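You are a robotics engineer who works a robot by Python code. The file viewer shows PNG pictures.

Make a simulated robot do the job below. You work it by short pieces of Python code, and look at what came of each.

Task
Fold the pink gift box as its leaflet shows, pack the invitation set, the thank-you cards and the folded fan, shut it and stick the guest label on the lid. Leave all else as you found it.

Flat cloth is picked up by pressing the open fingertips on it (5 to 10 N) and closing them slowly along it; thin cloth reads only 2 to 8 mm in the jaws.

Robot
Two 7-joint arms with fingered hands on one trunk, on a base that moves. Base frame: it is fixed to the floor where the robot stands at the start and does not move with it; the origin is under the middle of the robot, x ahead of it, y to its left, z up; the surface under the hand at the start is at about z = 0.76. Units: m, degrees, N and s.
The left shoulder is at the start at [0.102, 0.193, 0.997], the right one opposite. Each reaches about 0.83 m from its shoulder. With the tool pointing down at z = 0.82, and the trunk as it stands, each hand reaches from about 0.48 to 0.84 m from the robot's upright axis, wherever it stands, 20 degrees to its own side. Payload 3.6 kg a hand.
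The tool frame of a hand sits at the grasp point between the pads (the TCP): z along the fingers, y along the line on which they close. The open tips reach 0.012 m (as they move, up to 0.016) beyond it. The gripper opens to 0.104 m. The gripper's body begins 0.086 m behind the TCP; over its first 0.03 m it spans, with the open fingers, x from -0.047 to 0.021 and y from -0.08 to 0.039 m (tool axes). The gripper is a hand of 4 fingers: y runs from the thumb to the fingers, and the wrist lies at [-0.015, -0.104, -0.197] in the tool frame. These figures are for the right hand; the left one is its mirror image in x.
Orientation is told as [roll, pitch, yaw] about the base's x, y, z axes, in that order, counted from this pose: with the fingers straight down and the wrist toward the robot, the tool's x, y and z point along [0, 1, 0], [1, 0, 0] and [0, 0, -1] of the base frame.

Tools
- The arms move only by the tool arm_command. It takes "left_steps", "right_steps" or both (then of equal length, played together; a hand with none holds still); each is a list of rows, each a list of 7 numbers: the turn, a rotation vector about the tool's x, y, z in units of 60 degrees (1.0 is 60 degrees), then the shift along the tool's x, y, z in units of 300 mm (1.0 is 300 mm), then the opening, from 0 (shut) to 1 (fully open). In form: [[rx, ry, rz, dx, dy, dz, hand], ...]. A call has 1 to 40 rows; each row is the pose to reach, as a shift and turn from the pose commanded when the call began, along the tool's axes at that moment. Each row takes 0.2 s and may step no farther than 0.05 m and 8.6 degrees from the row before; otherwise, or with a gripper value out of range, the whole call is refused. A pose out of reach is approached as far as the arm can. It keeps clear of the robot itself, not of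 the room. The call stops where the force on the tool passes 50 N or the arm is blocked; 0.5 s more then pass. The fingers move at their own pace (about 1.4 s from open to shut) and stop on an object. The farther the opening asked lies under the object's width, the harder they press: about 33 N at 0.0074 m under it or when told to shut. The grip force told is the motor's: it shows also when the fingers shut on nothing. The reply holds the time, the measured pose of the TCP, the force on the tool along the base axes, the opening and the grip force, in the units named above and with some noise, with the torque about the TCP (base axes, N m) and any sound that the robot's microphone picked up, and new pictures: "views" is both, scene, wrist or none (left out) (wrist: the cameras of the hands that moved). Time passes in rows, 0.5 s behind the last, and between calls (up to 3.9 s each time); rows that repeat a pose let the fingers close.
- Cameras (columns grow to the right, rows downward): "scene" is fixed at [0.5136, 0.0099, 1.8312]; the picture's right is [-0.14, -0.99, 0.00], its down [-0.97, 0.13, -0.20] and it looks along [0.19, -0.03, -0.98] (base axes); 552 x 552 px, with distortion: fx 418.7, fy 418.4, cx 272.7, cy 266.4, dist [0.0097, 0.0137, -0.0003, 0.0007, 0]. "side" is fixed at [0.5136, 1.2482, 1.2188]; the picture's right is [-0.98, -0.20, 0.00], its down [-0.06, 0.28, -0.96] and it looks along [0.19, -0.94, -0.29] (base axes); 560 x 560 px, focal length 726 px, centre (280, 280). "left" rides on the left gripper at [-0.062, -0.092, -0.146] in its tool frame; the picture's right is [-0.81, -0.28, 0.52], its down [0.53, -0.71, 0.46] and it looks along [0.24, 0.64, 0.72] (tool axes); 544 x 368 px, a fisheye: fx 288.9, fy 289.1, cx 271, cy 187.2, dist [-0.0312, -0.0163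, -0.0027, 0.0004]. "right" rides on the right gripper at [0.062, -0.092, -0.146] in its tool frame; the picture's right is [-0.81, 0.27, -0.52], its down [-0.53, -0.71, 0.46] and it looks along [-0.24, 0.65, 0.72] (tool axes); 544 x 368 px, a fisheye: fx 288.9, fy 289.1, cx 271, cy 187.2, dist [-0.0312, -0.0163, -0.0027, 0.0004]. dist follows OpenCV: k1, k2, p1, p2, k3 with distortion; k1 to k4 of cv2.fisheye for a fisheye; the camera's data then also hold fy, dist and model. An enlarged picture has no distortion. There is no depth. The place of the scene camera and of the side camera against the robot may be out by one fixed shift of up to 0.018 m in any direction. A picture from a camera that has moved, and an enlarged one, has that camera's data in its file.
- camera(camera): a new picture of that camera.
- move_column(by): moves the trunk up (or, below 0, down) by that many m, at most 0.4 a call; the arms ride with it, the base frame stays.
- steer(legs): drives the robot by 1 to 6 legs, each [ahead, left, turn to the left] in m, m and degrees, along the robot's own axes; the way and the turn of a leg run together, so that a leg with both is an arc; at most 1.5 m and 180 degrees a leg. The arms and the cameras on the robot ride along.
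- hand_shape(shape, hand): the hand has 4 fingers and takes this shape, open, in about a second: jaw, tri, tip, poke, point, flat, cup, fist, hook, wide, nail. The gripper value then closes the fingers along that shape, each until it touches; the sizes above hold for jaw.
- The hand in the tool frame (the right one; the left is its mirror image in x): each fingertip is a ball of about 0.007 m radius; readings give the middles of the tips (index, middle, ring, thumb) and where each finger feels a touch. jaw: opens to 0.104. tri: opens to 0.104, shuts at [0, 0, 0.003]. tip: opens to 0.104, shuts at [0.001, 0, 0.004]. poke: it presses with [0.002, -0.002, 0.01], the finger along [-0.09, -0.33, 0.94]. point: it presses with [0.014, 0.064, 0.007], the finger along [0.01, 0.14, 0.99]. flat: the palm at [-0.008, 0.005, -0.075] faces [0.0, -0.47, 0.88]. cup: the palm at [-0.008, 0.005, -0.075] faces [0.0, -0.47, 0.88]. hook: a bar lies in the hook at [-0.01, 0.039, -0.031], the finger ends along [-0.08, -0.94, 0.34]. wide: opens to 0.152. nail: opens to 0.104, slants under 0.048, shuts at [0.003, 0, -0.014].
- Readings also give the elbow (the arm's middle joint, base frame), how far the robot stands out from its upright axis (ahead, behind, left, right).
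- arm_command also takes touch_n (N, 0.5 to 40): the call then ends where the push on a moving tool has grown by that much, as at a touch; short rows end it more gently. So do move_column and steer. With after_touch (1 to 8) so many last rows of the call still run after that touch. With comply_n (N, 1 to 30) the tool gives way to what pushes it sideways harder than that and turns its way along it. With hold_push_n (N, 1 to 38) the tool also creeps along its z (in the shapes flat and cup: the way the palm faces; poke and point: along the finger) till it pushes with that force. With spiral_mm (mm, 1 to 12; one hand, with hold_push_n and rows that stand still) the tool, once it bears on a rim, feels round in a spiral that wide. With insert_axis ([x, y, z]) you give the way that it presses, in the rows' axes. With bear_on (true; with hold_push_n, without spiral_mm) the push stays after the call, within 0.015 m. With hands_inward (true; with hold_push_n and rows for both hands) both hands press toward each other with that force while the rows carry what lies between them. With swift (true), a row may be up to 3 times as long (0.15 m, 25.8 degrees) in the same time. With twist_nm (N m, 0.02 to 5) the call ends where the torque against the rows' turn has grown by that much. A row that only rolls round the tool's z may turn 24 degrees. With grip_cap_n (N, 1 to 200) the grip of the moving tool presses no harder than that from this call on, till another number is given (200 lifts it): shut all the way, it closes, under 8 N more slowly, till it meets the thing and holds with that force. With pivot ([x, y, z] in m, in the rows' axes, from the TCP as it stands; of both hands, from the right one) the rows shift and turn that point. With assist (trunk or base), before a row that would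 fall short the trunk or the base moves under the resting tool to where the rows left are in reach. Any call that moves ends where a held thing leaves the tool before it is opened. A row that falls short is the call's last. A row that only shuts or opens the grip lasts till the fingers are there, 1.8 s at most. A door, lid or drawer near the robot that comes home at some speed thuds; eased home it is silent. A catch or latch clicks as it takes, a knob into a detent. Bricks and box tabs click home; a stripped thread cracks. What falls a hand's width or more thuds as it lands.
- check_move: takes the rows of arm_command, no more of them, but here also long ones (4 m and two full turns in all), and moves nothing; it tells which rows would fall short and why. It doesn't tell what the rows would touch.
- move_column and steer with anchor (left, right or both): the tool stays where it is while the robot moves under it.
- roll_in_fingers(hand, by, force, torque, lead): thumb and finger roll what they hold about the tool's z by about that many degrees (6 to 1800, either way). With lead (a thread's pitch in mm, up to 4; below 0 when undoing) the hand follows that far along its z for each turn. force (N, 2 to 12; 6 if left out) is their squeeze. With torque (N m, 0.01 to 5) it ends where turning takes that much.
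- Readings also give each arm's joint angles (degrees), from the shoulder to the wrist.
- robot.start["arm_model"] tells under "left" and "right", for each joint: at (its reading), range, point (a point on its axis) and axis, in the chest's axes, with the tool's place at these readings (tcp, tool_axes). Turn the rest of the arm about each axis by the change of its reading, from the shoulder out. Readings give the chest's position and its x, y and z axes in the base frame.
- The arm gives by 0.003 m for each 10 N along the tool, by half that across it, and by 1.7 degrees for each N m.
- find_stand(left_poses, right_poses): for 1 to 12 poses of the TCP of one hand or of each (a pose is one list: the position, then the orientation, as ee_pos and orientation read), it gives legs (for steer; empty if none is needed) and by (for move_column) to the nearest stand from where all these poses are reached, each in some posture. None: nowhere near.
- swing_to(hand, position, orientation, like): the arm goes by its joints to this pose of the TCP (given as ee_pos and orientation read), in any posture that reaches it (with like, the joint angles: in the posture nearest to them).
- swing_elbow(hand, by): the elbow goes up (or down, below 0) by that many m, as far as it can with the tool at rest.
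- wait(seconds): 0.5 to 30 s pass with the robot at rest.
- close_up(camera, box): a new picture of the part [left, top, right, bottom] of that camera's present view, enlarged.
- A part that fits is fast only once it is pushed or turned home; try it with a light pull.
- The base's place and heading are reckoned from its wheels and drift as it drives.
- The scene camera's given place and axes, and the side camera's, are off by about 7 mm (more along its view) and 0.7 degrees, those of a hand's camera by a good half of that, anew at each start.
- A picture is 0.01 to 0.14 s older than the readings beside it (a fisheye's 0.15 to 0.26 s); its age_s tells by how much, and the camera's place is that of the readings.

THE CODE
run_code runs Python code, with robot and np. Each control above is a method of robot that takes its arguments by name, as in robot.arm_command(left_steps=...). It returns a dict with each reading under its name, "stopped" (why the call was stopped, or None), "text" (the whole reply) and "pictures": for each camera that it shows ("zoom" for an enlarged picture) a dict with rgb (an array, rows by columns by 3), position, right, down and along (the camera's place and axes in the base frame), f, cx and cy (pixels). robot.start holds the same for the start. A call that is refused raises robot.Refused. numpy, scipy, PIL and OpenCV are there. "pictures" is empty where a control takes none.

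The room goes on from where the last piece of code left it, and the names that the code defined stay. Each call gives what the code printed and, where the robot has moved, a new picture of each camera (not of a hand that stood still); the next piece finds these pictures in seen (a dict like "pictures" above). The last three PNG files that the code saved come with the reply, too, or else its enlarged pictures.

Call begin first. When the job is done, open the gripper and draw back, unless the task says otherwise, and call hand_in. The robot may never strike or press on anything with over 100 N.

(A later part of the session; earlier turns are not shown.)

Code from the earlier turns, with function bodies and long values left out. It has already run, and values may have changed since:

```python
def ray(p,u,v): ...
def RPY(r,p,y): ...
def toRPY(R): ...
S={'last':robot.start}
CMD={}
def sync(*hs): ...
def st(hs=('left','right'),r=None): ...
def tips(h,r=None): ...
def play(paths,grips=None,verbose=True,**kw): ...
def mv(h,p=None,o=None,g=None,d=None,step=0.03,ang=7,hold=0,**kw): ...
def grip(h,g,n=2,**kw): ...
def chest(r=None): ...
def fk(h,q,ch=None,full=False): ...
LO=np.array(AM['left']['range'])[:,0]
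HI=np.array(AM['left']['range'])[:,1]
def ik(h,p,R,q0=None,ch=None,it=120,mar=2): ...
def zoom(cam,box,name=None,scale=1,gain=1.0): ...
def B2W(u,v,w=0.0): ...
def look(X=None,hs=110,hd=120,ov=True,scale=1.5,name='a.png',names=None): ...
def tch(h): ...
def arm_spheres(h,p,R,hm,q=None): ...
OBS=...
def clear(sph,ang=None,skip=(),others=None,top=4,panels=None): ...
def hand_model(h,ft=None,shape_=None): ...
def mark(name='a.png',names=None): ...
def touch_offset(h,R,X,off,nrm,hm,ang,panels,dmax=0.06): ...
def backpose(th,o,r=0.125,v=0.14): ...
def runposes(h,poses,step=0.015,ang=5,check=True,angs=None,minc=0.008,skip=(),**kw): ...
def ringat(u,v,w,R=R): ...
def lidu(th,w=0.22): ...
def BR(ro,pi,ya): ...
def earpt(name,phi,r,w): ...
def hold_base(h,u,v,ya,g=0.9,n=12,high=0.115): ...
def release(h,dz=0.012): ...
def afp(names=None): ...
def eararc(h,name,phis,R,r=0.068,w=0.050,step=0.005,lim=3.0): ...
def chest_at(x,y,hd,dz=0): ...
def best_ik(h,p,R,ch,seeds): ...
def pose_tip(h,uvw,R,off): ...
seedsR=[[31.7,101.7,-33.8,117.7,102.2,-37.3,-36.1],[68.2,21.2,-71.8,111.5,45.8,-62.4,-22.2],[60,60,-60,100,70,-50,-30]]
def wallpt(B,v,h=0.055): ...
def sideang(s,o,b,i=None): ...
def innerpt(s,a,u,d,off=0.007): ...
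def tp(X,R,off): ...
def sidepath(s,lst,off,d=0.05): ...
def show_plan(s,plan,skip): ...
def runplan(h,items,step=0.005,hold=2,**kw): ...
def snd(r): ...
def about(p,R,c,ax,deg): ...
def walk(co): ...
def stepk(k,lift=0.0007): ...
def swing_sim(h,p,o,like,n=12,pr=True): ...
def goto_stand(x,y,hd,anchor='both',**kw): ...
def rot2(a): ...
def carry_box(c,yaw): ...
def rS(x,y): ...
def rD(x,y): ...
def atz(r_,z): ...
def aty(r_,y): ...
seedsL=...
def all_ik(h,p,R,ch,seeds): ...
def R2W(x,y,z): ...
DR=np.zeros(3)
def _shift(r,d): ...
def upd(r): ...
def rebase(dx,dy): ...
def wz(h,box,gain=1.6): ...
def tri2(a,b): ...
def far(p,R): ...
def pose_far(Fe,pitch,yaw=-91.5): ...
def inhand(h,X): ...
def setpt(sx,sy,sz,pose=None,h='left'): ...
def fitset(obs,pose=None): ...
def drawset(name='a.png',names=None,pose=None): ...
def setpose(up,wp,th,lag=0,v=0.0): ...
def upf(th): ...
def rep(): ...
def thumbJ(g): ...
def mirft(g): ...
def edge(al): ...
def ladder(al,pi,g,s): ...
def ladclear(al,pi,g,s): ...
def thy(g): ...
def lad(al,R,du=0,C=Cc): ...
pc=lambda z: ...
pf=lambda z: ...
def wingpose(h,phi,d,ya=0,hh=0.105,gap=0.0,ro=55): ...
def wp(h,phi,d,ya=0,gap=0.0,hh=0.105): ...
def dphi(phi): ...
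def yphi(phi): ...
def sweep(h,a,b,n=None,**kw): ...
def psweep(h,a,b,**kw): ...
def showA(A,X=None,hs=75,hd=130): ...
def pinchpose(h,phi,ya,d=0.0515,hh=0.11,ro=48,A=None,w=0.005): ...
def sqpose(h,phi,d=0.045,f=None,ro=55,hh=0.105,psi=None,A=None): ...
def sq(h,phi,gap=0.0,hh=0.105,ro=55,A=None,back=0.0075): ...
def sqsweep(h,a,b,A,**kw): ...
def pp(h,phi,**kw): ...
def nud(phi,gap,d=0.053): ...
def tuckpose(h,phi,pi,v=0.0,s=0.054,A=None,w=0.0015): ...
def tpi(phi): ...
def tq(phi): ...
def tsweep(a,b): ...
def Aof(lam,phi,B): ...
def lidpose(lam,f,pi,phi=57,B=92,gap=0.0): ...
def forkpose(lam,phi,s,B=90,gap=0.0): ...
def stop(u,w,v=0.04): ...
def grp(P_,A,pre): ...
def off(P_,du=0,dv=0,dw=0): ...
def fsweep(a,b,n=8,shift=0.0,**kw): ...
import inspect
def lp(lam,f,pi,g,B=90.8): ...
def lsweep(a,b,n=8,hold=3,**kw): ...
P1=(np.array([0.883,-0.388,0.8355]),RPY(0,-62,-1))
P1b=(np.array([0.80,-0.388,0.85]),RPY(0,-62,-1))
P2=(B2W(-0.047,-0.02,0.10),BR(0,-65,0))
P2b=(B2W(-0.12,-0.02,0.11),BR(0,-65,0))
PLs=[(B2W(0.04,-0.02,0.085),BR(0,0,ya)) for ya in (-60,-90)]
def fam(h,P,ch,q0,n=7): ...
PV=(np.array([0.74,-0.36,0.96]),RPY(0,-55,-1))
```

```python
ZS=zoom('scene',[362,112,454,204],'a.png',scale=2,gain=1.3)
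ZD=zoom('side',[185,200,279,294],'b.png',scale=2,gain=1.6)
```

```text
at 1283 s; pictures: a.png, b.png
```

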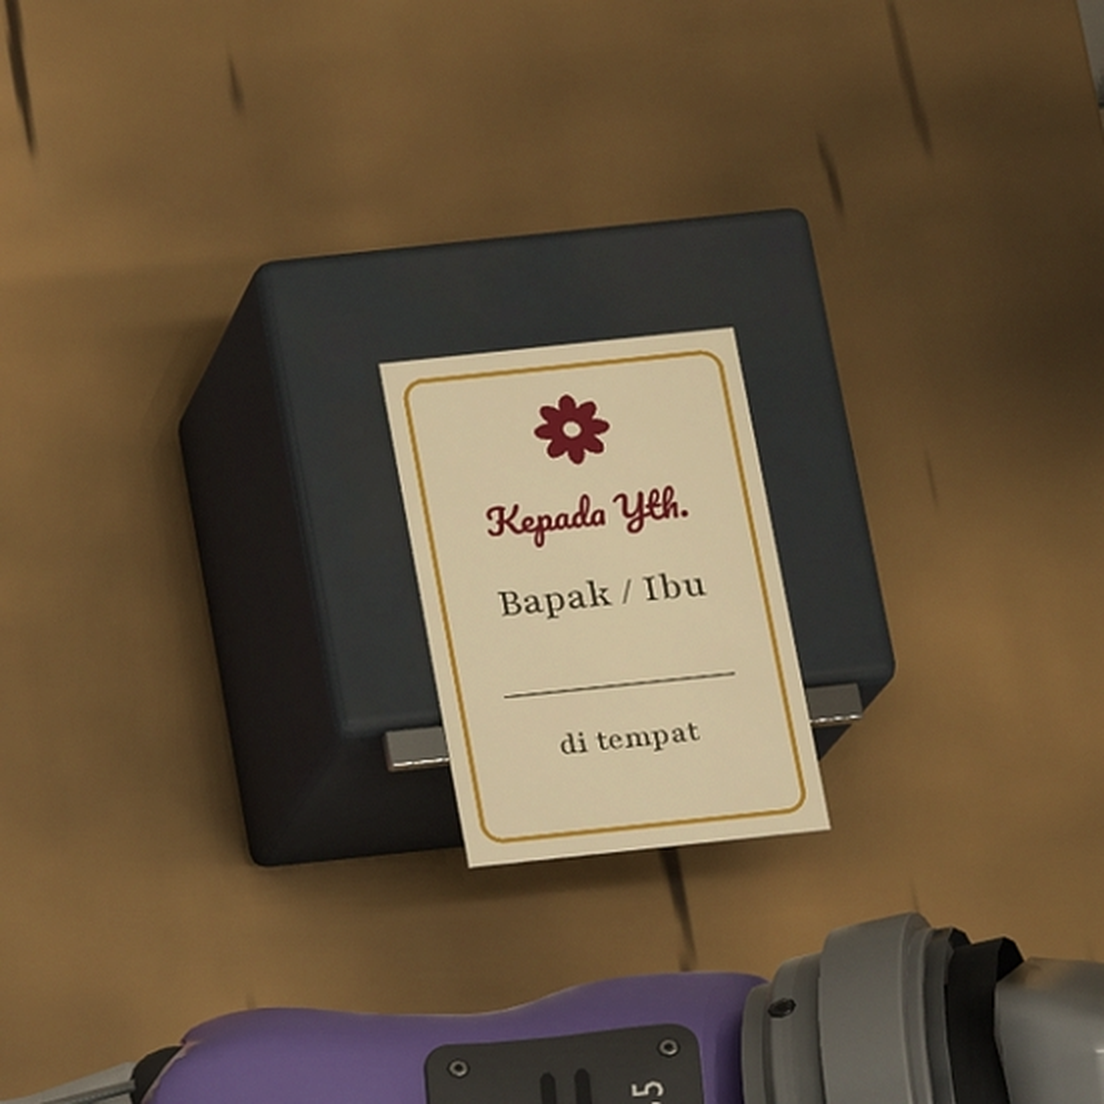

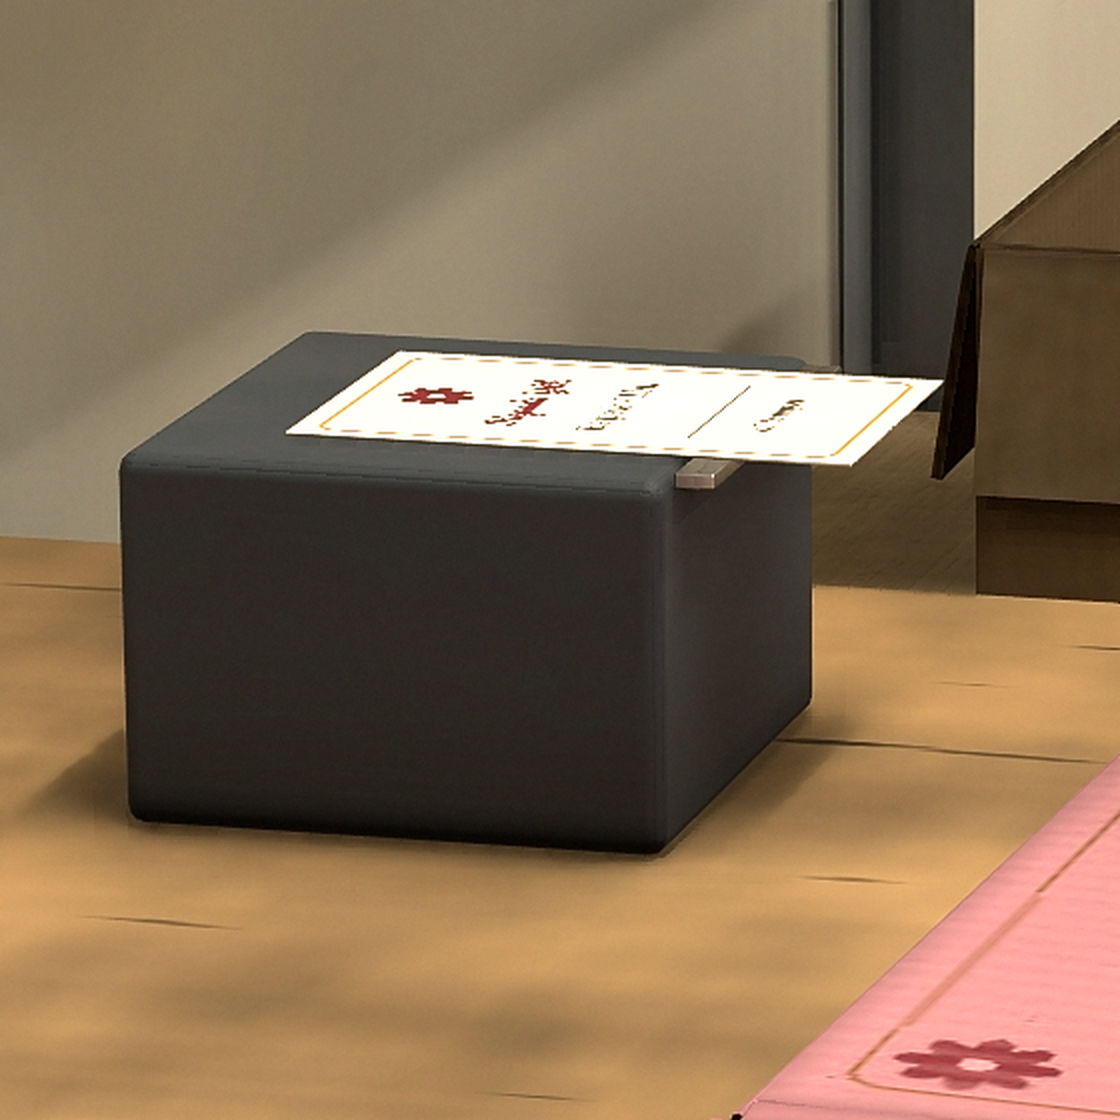

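```python
def zr(p,xy,s=2): return ray(p,(xy[0]+.5)/s-.5,(xy[1]+.5)/s-.5)
def tri_(r1,r2):
    A_=np.zeros((3,3)); b_=np.zeros(3)
    for o,d in (r1,r2): M=np.eye(3)-np.outer(d,d)/(d@d); A_+=M; b_+=M@o
    X=np.linalg.solve(A_,b_); o,d=r1; d=d/np.linalg.norm(d); return X, np.linalg.norm((X-o)-d*((X-o)@d))*2
LC=[]
for s_,d_ in [((379,364),(285,433)),((733,327),(400,351)),((830,828),(943,381)),((470,868),(853,465)),((389,768),(714,476))]:
    X,e=tri_(zr(ZS,s_),zr(ZD,d_)); LC.append(X); print(X.round(4),round(e,4))
LC=np.array(LC)
print(np.linalg.norm(LC[0]-LC[1]),np.linalg.norm(LC[1]-LC[2]),np.degrees(np.arctan2(*((LC[0]+LC[1]-LC[2]-LC[3])[[1,0]]))))
PV=(np.array([0.76,-0.33,0.97]),RPY(0,-55,-1))
q,e=ik('right',PV[0],PV[1],[45,60,-30,105,120,35,-65]); print(q.round(0),e)
q0=np.array(S['last']['right_joint angles']); hm=hand_model('right')
for t in np.linspace(0,1,9):
    qq=q0+(q-q0)*t; p_,R_=fk('right',qq)[:2]; print(round(t,2),p_.round(3),clear(arm_spheres('right',p_,R_,hm,qq),None,(),None,2))
```

```text
[ 0.9875 -0.3521  0.8354] 0.0001
[ 0.9858 -0.4282  0.8357] 0.0002
[ 0.8718 -0.426   0.8355] 0.0002
[ 0.8729 -0.3501  0.8354] 0.0002
[ 0.8974 -0.3377  0.8347] 0.0001
0.0760550595529454 0.114007837254852 -1.0628321754631698
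[ 46.  67. -33. 112. 145.  40. -80.] 9.20180976702083e-07
0.0 [ 0.724 -0.207  0.976] [(0.1261, 'thumb2', 'bR'), (0.1261, 'thumb2', 'oR')]
0.12 [ 0.753 -0.198  0.982] [(0.1219, 'thumb2', 'bR'), (0.1219, 'thumb2', 'oR')]
0.25 [ 0.776 -0.196  0.994] [(0.1267, 'thumb2', 'bR'), (0.1267, 'thumb2', 'oR')]
0.38 [ 0.792 -0.201  1.008] [(0.1356, 'thumb2', 'oR'), (0.1357, 'thumb2', 'bR')]
0.5 [ 0.801 -0.213  1.018] [(0.1445, 'thumb2', 'oR'), (0.1449, 'thumb2', 'bR')]
0.62 [ 0.803 -0.233  1.022] [(0.15, 'thumb2', 'oR'), (0.1504, 'thumb2', 'bR')]
0.75 [ 0.799 -0.26   1.015] [(0.1513, 'thumb2', 'oR'), (0.1516, 'thumb2', 'bR')]
0.88 [ 0.785 -0.293  0.998] [(0.1521, 'thumb2', 'bR'), (0.1521, 'thumb2', 'oR')]
1.0 [ 0.76 -0.33  0.97] [(0.14, 'cam', 'oR'), (0.1403, 'cam', 'bR')]
at 1283 s; pictures: none, as the robot has not moved
```

```python
PV=(np.array([0.79,-0.36,0.96]),RPY(0,-55,-1))
q,e=ik('right',PV[0],PV[1],[50,55,-30,95,110,35,-55]); print(q.round(0),e)
r=upd(robot.swing_to(hand='right',position=(PV[0]-DR).tolist(),orientation=[0,-55,-1],like=q.tolist())); sync('right'); print(r['stopped']); st(('right',))
print(chest())
for st_ in [(0.1167,-0.0417,5.9,0),(0.1167,-0.0417,0,0),(0.1167,-0.0417,0,-0.04)]:
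    ch=chest_at(*st_); print(st_)
    for nm,P,q0 in [('g',P1,[70,45,-30,55,85,30,-30]),('p',P2,[50,20,-60,110,105,60,-100])]:
        for o in fam('right',P,ch,q0,3): print('  ',nm,*o)
    for P in PLs:
        b=best_ik('left',P[0],P[1],ch,seedsL); print('   L',None if b is None else (round(b[0]),b[1].round(0)))
```

```text
[ 49.  65. -35. 101. 141.  33. -75.] 3.790677941903598e-05
None
right p [ 0.7887 -0.36    0.9603] o [0.0, -55.1, -1.0] F [-0.2, 0.4, 0.3] M [0.0, -0.02, 0.05] w 0.0725 gf 0.0 q [50.8, 65.6, -36.4, 101.8, 140.9, 33.2, -74.3]
(array([ 0.1717, -0.0381,  1.1686]), array([[ 0.8715, -0.0997,  0.4801],
       [ 0.0874,  0.995 ,  0.0481],
       [-0.4825,  0.    ,  0.8759]]))
(0.1167, -0.0417, 5.9, 0)
   g [ 80.  42. -84.  42.  95.  45.  -8.] [ 0.42 -0.39  1.  ]
   g [ 70.  39. -56.  42.  73.  36.  -7.] [ 0.41 -0.39  0.98]
   g [ 65.  35. -37.  42.  54.  30.  -2.] [ 0.4  -0.38  0.96]
   p [ 53.  30. -75. 107. 108.  83. -82.] [ 0.34 -0.35  0.9 ]
   p [ 35.  23. -52. 107.  96.  64. -86.] [ 0.27 -0.32  0.87]
   p [ 22.  10. -35. 107.  83.  45. -86.] [ 0.2  -0.27  0.85]
   L (30, array([108.,   7., -95.,  56., 101., -45., -28.]))
   L None
(0.1167, -0.0417, 0, 0)
   g [ 84.  31. -87.  31.  90.  43.  -2.] [ 0.42 -0.37  1.  ]
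   g [ 77.  29. -63.  31.  67.  37.   0.] [ 0.41 -0.37  0.98]
   g [ 74.  27. -47.  31.  49.  33.   4.] [ 0.41 -0.36  0.97]
   p [ 54.  25. -77. 103. 107.  78. -83.] [ 0.32 -0.34  0.9 ]
   p [ 38.  18. -56. 103.  96.  61. -86.] [ 0.25 -0.31  0.86]
   p [ 26.   8. -39. 103.  83.  44. -86.] [ 0.2  -0.26  0.85]
   L (40, array([103.,  17., -85.,  66.,  88., -49., -21.]))
   L (28, array([ 110.,    5., -100.,   37.,  130.,  -62.,  -75.]))
(0.1167, -0.0417, 0, -0.04)
   g [ 85.  39. -83.  48.  96.  39. -15.] [ 0.41 -0.41  0.98]
   g [ 75.  36. -56.  48.  75.  29. -13.] [ 0.39 -0.4   0.95]
   g [ 70.  32. -40.  48.  57.  24.  -8.] [ 0.39 -0.39  0.93]
   p [ 56.  26. -75. 111. 111.  78. -90.] [ 0.33 -0.35  0.86]
   p [ 39.  19. -54. 111. 101.  61. -95.] [ 0.26 -0.31  0.82]
   p [ 26.   7. -38. 111.  91.  42. -98.] [ 0.2  -0.26  0.81]
   L (42, array([110.,  19., -90.,  69.,  94., -49., -18.]))
   L (31, array([114.,   8., -99.,  42., 129., -64., -70.]))
at 1286 s; pictures: scene, right, side
```

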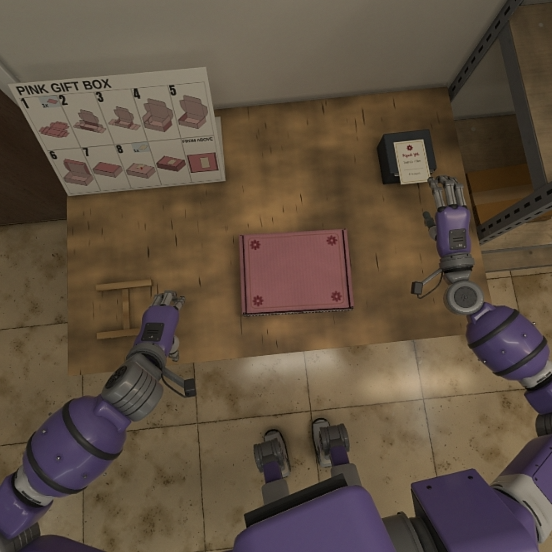

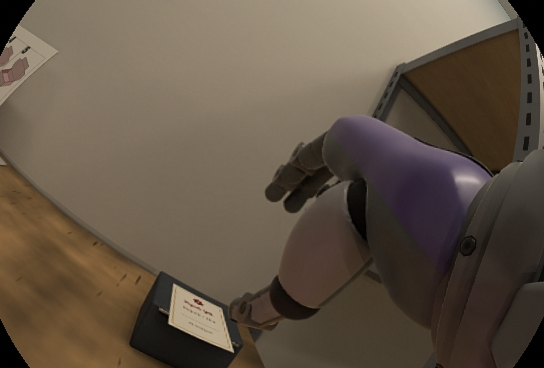

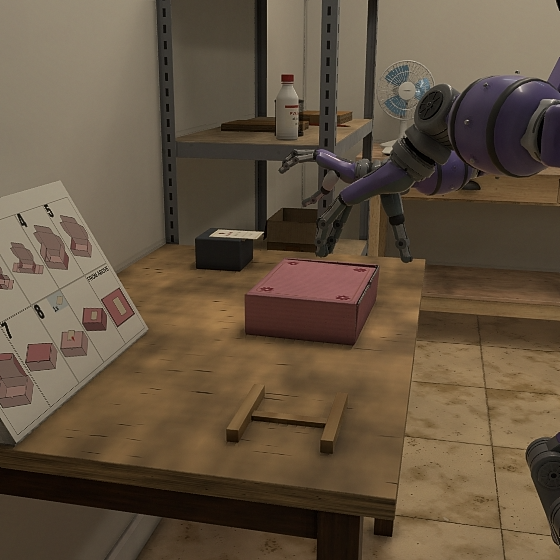

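```python
r=goto_stand(0.1167,-0.0417,0,anchor='both')
r=upd(robot.move_column(by=-0.04,anchor='both')); sync(); print(r['stopped'])
runposes('left',[(np.array([0.72,0.20,1.04]),BR(0,0,-30))])
grip('right',0.3,4)
GLB=(LC[2]+LC[3])/2; RG=RPY(0,-63,-1.06); dl=np.array([np.cos(np.radians(-1.06)),np.sin(np.radians(-1.06)),0])
# pinch point in the tool frame
PIN=np.array([0.0,0.0,0.0035])
PGp=tp(GLB+0.013*dl,RG,PIN)
print(PGp[0])
runposes('right',[(PGp[0]-0.05*dl+[0,0,0.04],RG),(PGp[0]-0.045*dl,RG)],minc=0.006)
st(('left','right')); print(np.array(tips('right')).round(4))
look(GLB-0.02*dl,hs=46,hd=47,ov=False); mark(names=[])
```

```text
None [np.float64(0.1139), np.float64(-0.041299999999999996), 0.1] []
None
left min clearance (0.1642, 'index2', 'bL', 0, 11)
right p [ 0.7921 -0.358   0.959 ] o [-0.2, -54.9, -0.9] F [-0.4, -0.2, -0.1] M [0.01, 0.0, 0.01] w 0.0319 gf 0.0 q [67.0, 61.1, -44.2, 103.3, 153.8, 33.0, -88.3]
   >> right joints allow a turn about the tool's z of: [340.0, -280.0]
[ 0.8823 -0.3882  0.837 ]
right min clearance (0.0316, 'wrist', 'table', 9, 10)
left p [0.7217 0.1996 1.0381] o [-0.2, 0.1, -34.0] F [-0.1, -0.2, 0.5] M [-0.02, -0.04, -0.02] w 0.1029 gf 0.1 q [123.8, 54.6, -72.1, 86.0, 91.8, -73.0, -2.4]
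right p [ 0.8372 -0.3853  0.8397] o [-0.2, -62.8, -0.8] F [0.1, 0.3, -1.4] M [-0.05, 0.02, 0.0] w 0.032 gf 0.2 q [59.7, 40.1, -35.2, 68.1, 76.3, 23.8, -27.5]
   >> right joints allow a turn about the tool's z of: [320.0, -280.0]
[[ 0.8521 -0.3794  0.8586]
 [ 0.8512 -0.3959  0.8572]
 [ 0.847  -0.4135  0.8599]
 [ 0.8289 -0.3849  0.8173]]
at 1296 s; pictures: scene, right, left, side, a.png
```

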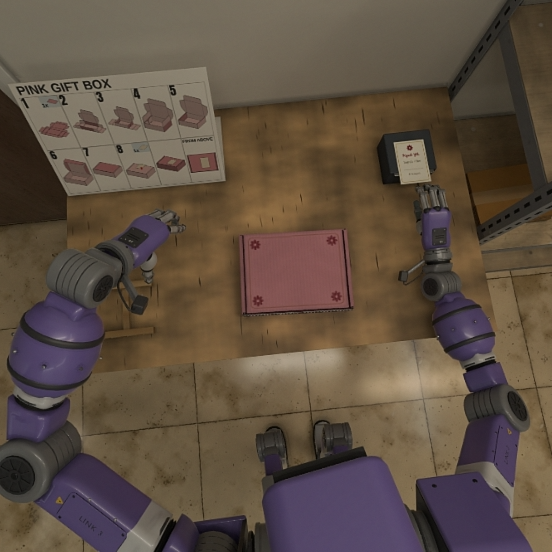

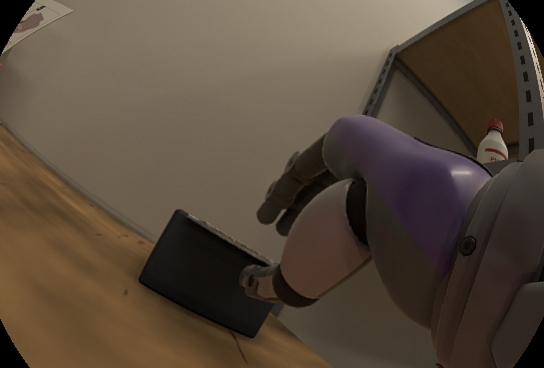

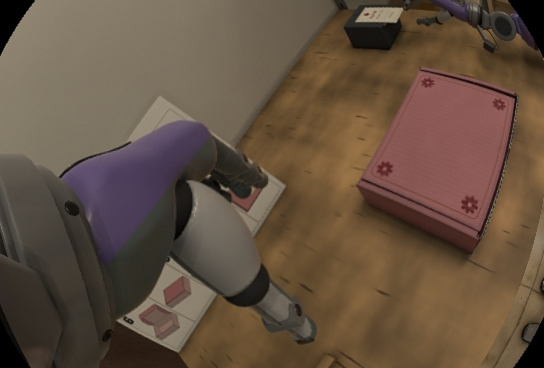

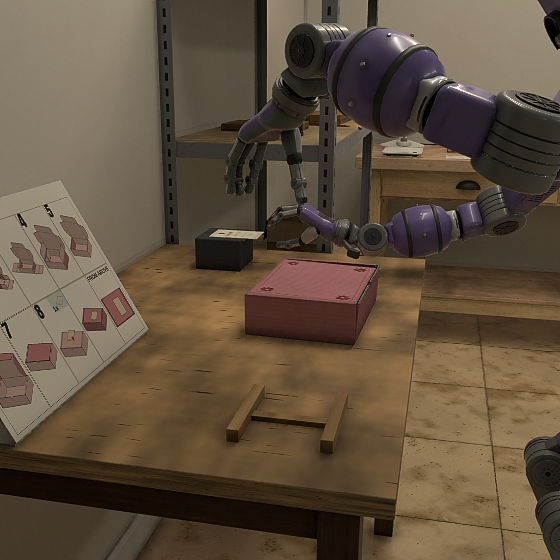

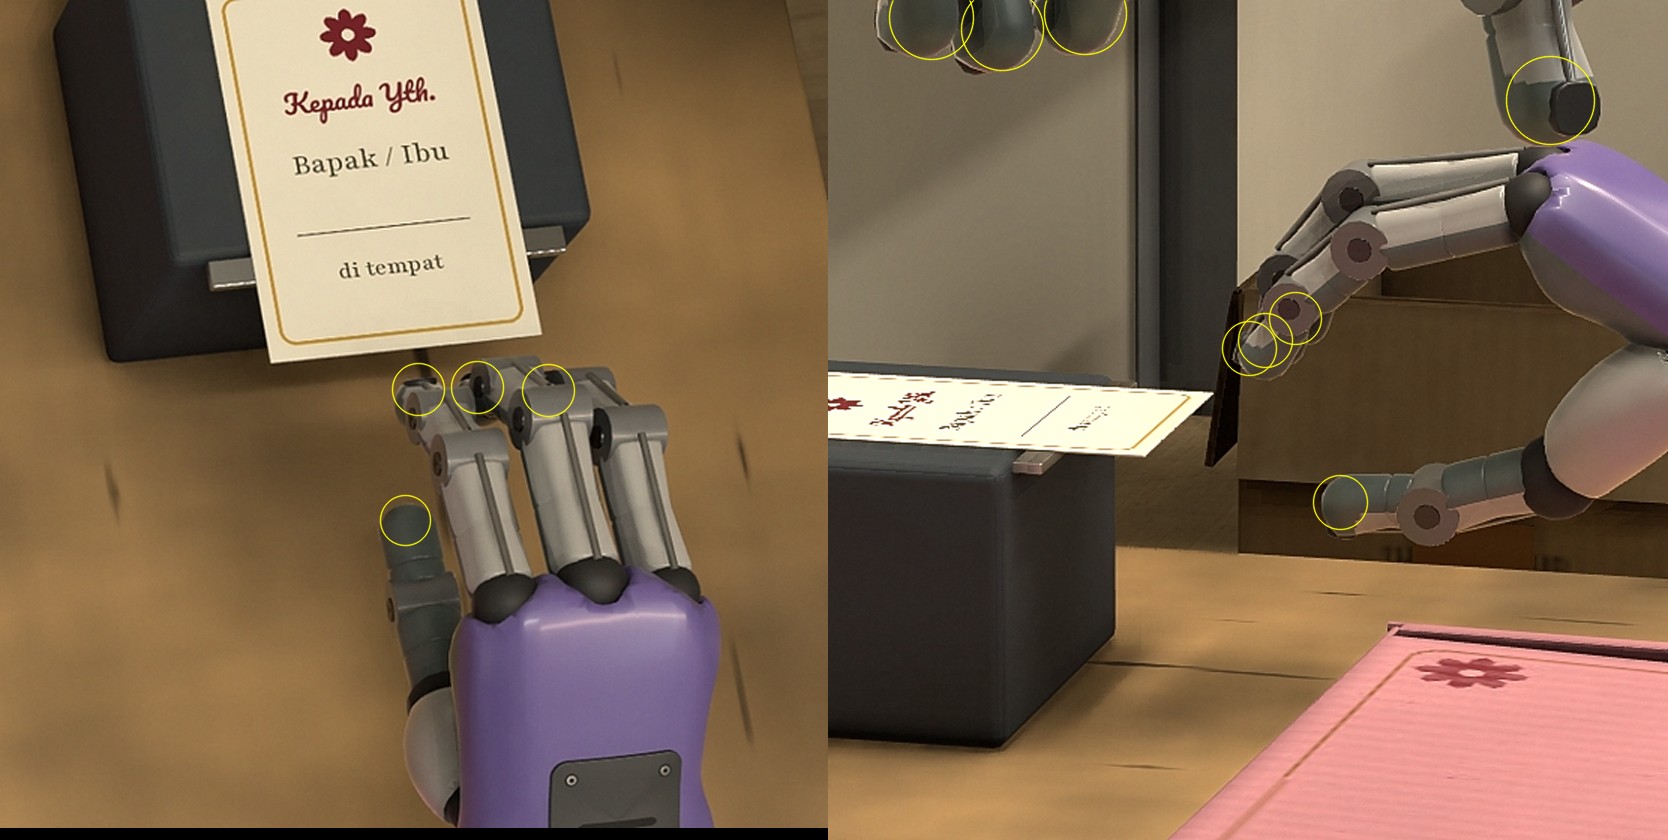

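```python
RG=RPY(0,-65,-1.06)
PGp=tp(GLB+0.0145*dl+[0,0.002,0],RG,PIN)
runposes('right',[(PGp[0]-0.02*dl,RG),PGp],step=0.006,minc=0.002,hold=2)
runposes('right',[PGp],check=False,hold=1)
grip('right',0.14,4)
print(np.array(tips('right')).round(4), PGp[0])
look(GLB-0.0*dl,hs=46,hd=47,ov=False); mark(names=[])
```

```text
right min clearance (0.0109, 'middle2', 'disp', 8, 9)
right p [ 0.8834 -0.3866  0.8364] o [0.7, -64.7, -2.0] F [0.6, -0.1, -0.4] M [-0.02, 0.05, 0.03] w 0.0138 gf 0.1 q [72.8, 33.9, -46.1, 47.7, 64.3, 30.0, -10.2]
   >> right joints allow a turn about the tool's z of: [320.0, -290.0]
[[ 0.8928 -0.3813  0.848 ]
 [ 0.8928 -0.3984  0.8467]
 [ 0.8894 -0.4142  0.8499]
 [ 0.8794 -0.386   0.8215]] [ 0.8837 -0.3863  0.8369]
at 1301 s; pictures: scene, right, side, a.png
```

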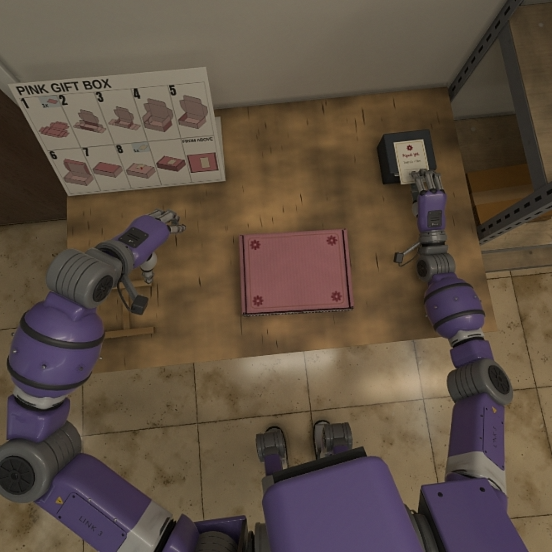

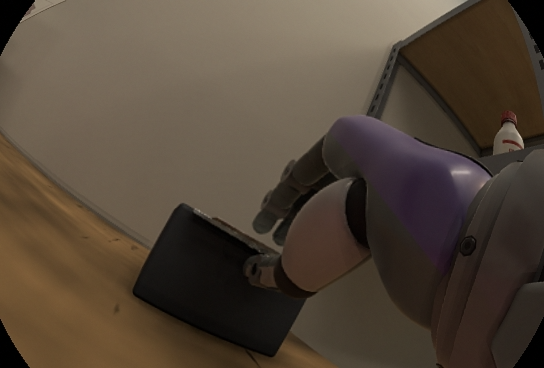

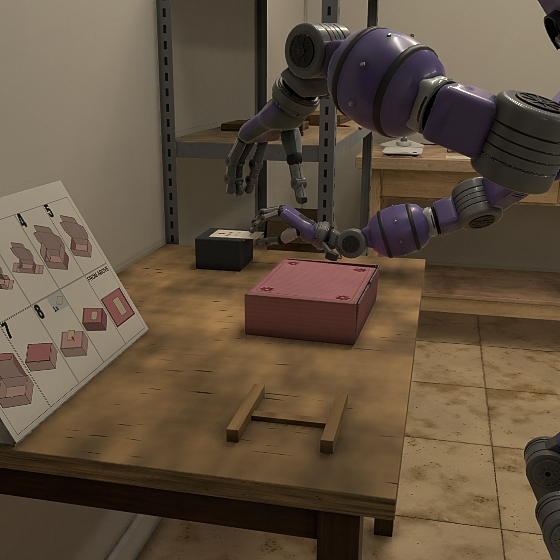

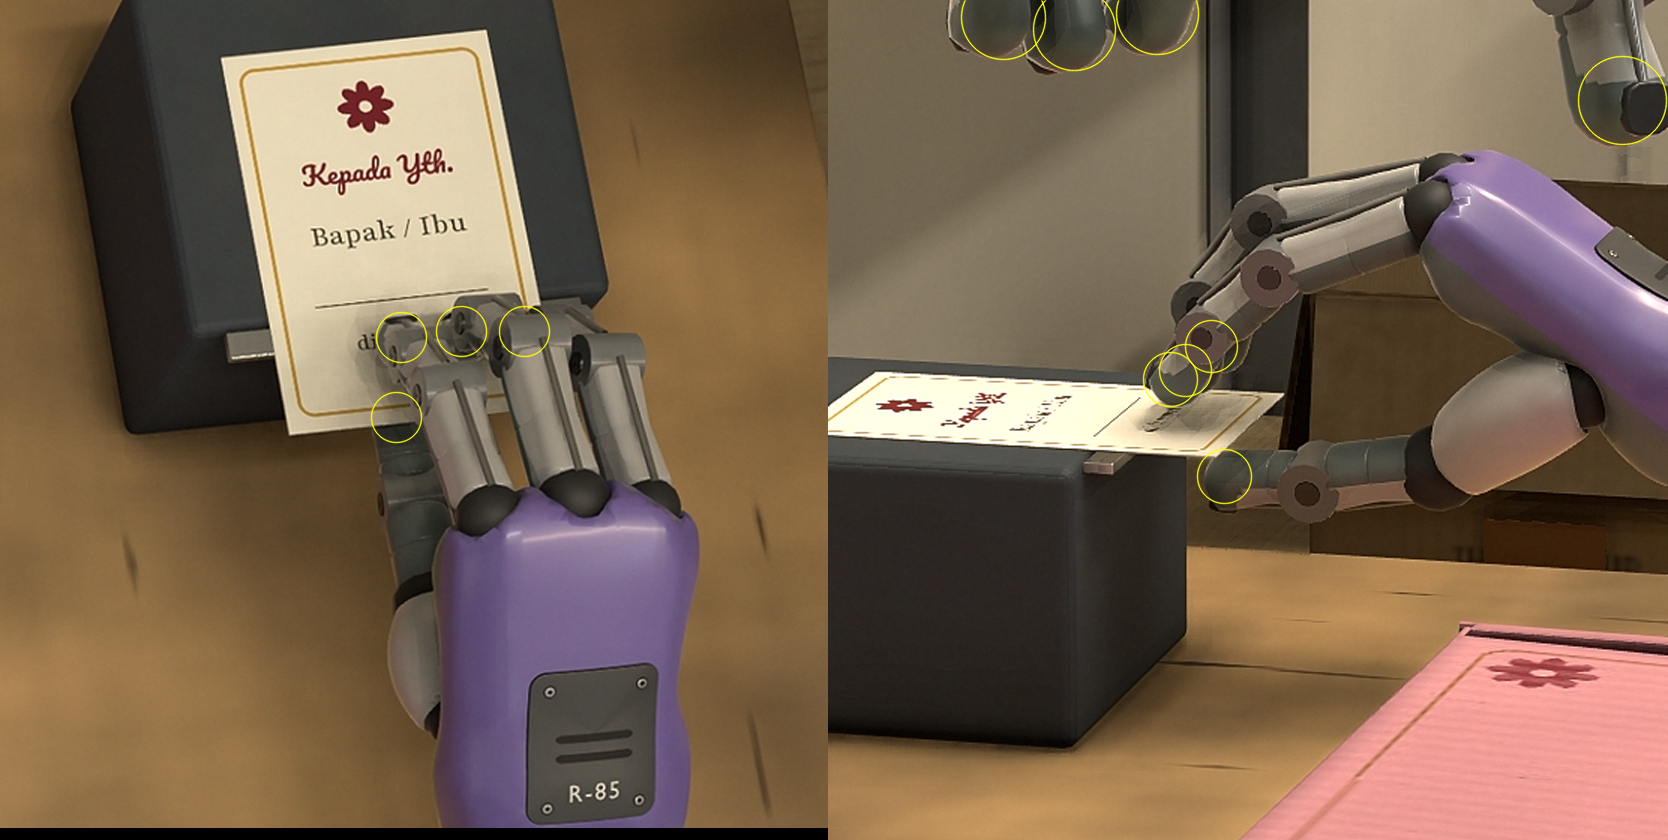

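```python
PGp=(PGp[0]+0.0015*dl+[0,0,0.001],RG)
runposes('right',[PGp],check=False,hold=1)
r=play({'right':[CMD['right']]*8},{'right':0.0},grip_cap_n=9)
print(tch('right'),snd(r),r['right_fingertips']); print(np.array(tips('right')).round(4))
look(GLB+0.02*dl,hs=46,hd=47,ov=False); mark(names=[])
```

```text
right p [ 0.885  -0.3874  0.8378] o [0.5, -64.9, -1.8] F [0.2, -0.1, 2.1] M [-0.08, -0.09, 0.04] w 0.0013 gf 8.7 q [73.4, 33.7, -46.5, 46.8, 63.9, 30.2, -9.5]
   >> right_touch: [[0.0053, 0.0002, 0.0049], [-0.0117, -0.0004, 0.0068], [-0.028, -0.0016, 0.0017], [0.0001, -0.0056, -0.004]]
   >> right joints allow a turn about the tool's z of: [320.0, -290.0]
[[0.0053, 0.0002, 0.0049], [-0.0117, -0.0004, 0.0068], [-0.028, -0.0016, 0.0017], [0.0001, -0.0056, -0.004]] [] [[0.006, 0.0054, 0.0033], [-0.0109, 0.0057, 0.002], [-0.0283, 0.0025, -0.0005], [0.0001, -0.0084, 0.0018]]
[[ 0.8904 -0.3815  0.8413]
 [ 0.889  -0.3984  0.8421]
 [ 0.8849 -0.4157  0.8402]
 [ 0.8831 -0.3872  0.8294]]
at 1304 s; pictures: scene, right, side, a.png
```

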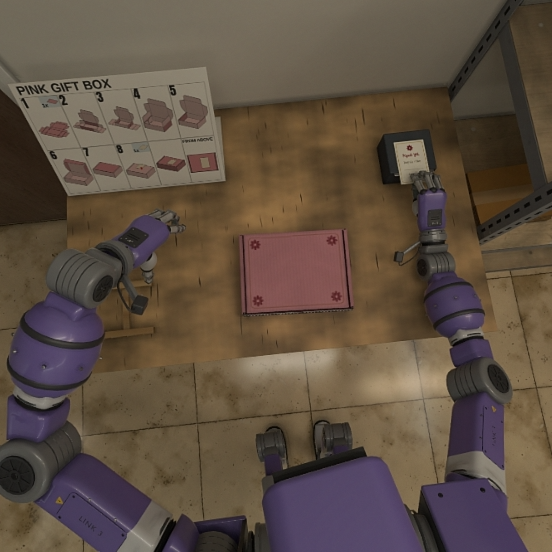

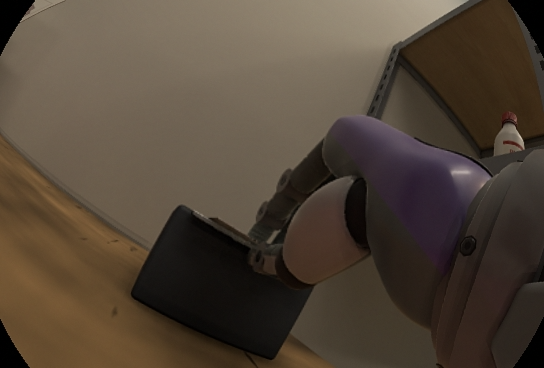

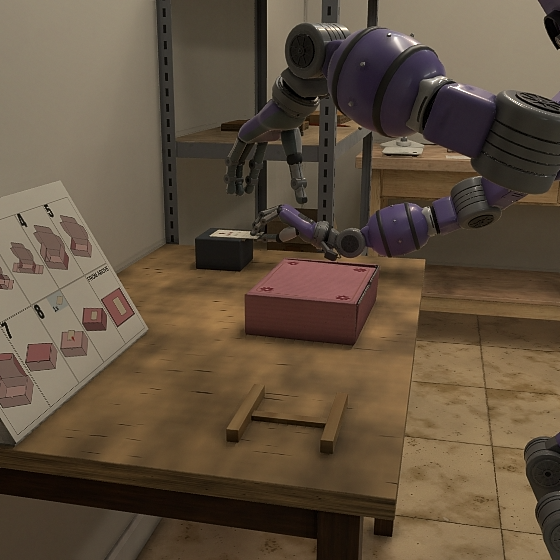

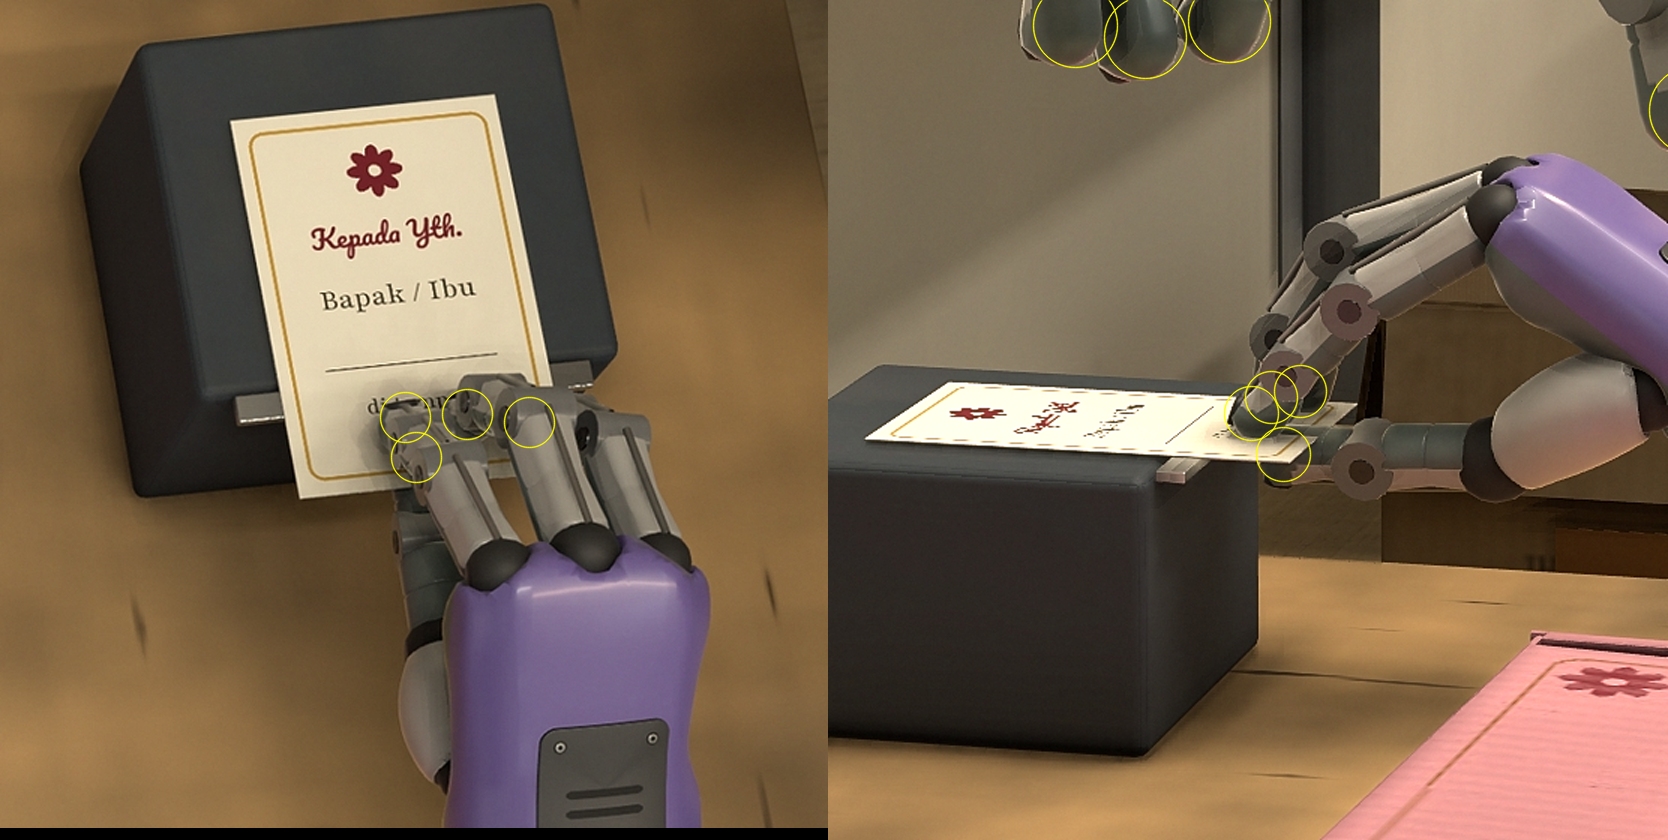

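```python
p,R=CMD['right']
for k in range(1,4):
    r=play({'right':[(p+[-0.0005*k,0,0.002*k],R)]*3},verbose=False)
    print(k,r['right_ee_pos'],r['right_mean force'],tch('right'),snd(r),r['stopped'])
    if r['stopped'] or np.linalg.norm(r['right_force'])>6: break
look(GLB+0.02*dl,hs=46,hd=47,ov=False); mark(names=[])
```

```text
1 [0.8835, -0.3862, 0.8386] [0.17, 0.05, 0.66] [[0.0067, -0.0001, 0.0053], [-0.0109, -0.0001, 0.006], [-0.0284, -0.0024, 0.0026], [0.0003, -0.0056, -0.0036]] [] None
2 [0.8847999999999999, -0.3865, 0.8427] [-0.16, 0.37, 0.46] [[0.0061, -0.0004, 0.0048], [-0.0107, -0.0012, 0.0053], [-0.0279, -0.003, 0.0018], [-0.0001, -0.0041, -0.0038]] [] None
3 [0.8845, -0.3862, 0.8436] [0.21, -0.77, 0.43] [[0.0063, 0.0007, 0.0043], [-0.0113, -0.0005, 0.0051], [-0.0276, -0.0033, 0.0023], [-0.0007, -0.004, -0.0019]] [] None
at 1306 s; pictures: scene, right, side, a.png
```

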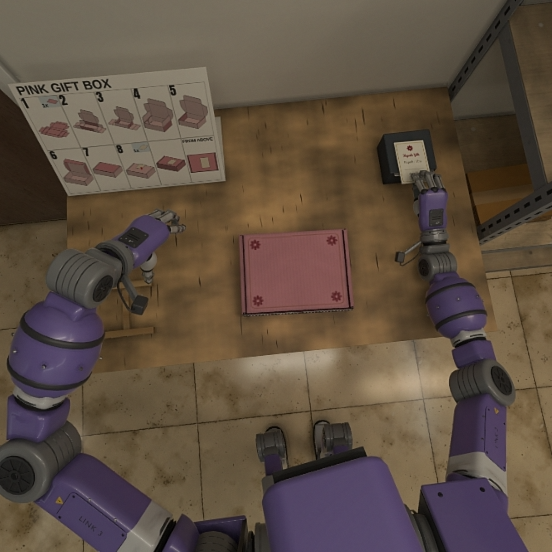

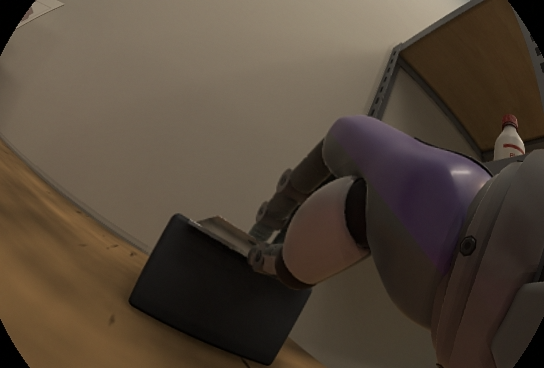

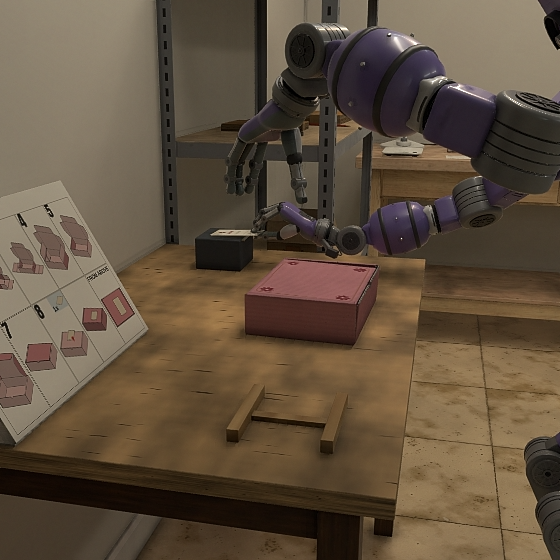

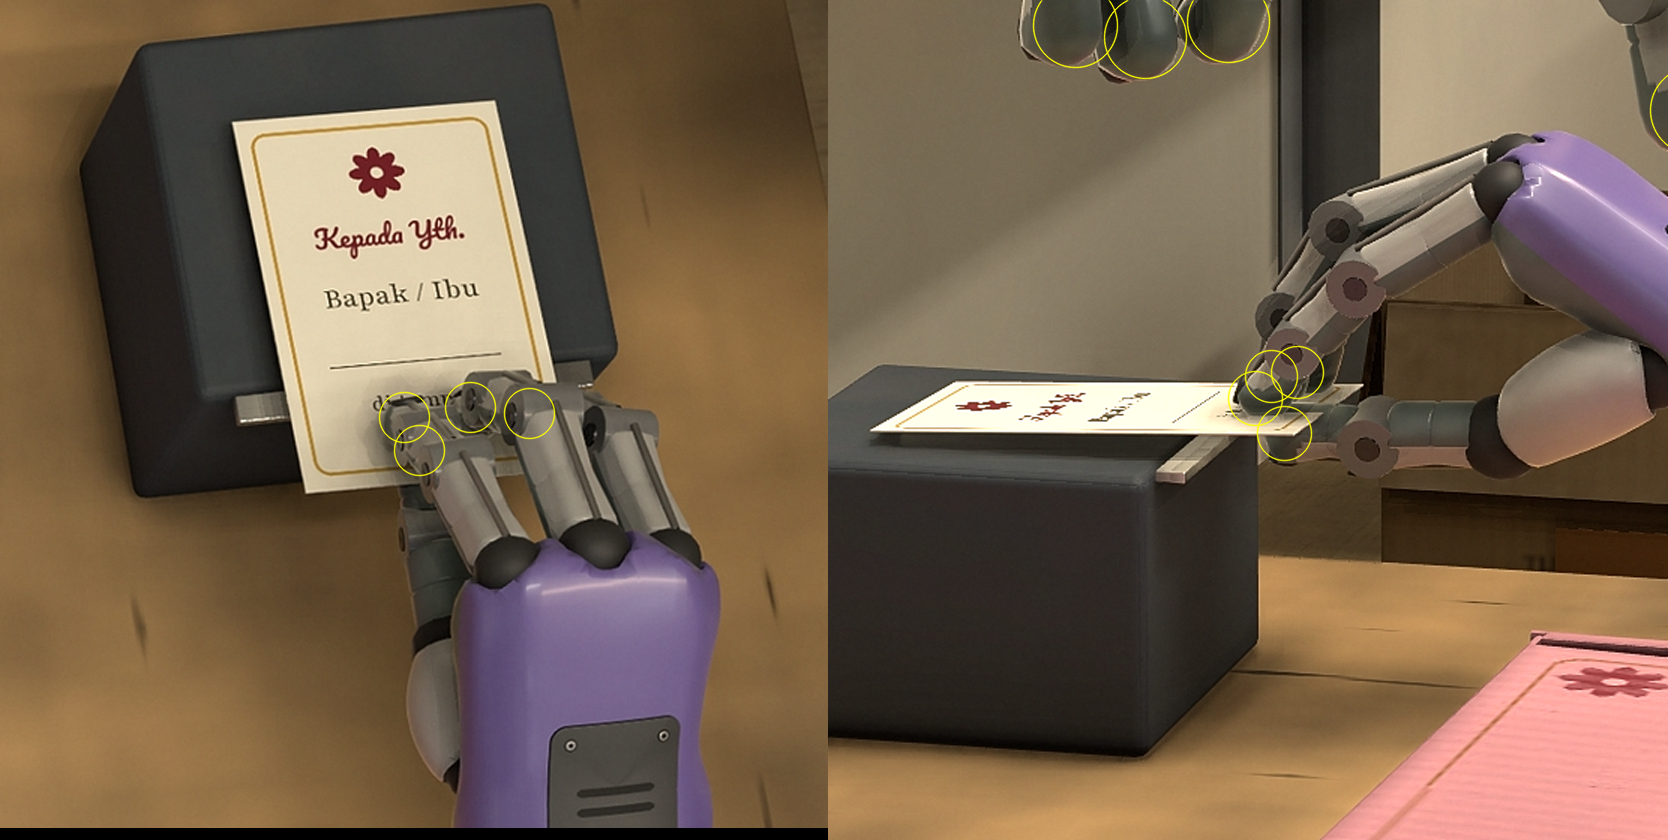

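```python
p,R=CMD['right']
r=runposes('right',[(p+[-0.002,0,0.02],R)],step=0.003,check=False,hold=2)
print(r['right_ee_pos'],r['right_mean force'],tch('right'),snd(r),r['stopped'],r['right_fingertips'])
look(GLB+0.02*dl+[0,0,0.015],hs=46,hd=47,ov=False); mark(names=[])
```

```text
[0.8828999999999999, -0.38430000000000003, 0.8633] [-0.01, 0.8, 0.47] [[0.0061, -0.0001, 0.0042], [-0.0105, -0.0018, 0.0047], [-0.0277, -0.0042, 0.0005], [-0.0002, -0.0015, 0.0014]] [] None [[0.0066, 0.0036, 0.003], [-0.0111, 0.004, 0.0029], [-0.0278, 0.0025, 0.0003], [0.0001, -0.0084, 0.0018]]
at 1308 s; pictures: scene, right, side, a.png
```

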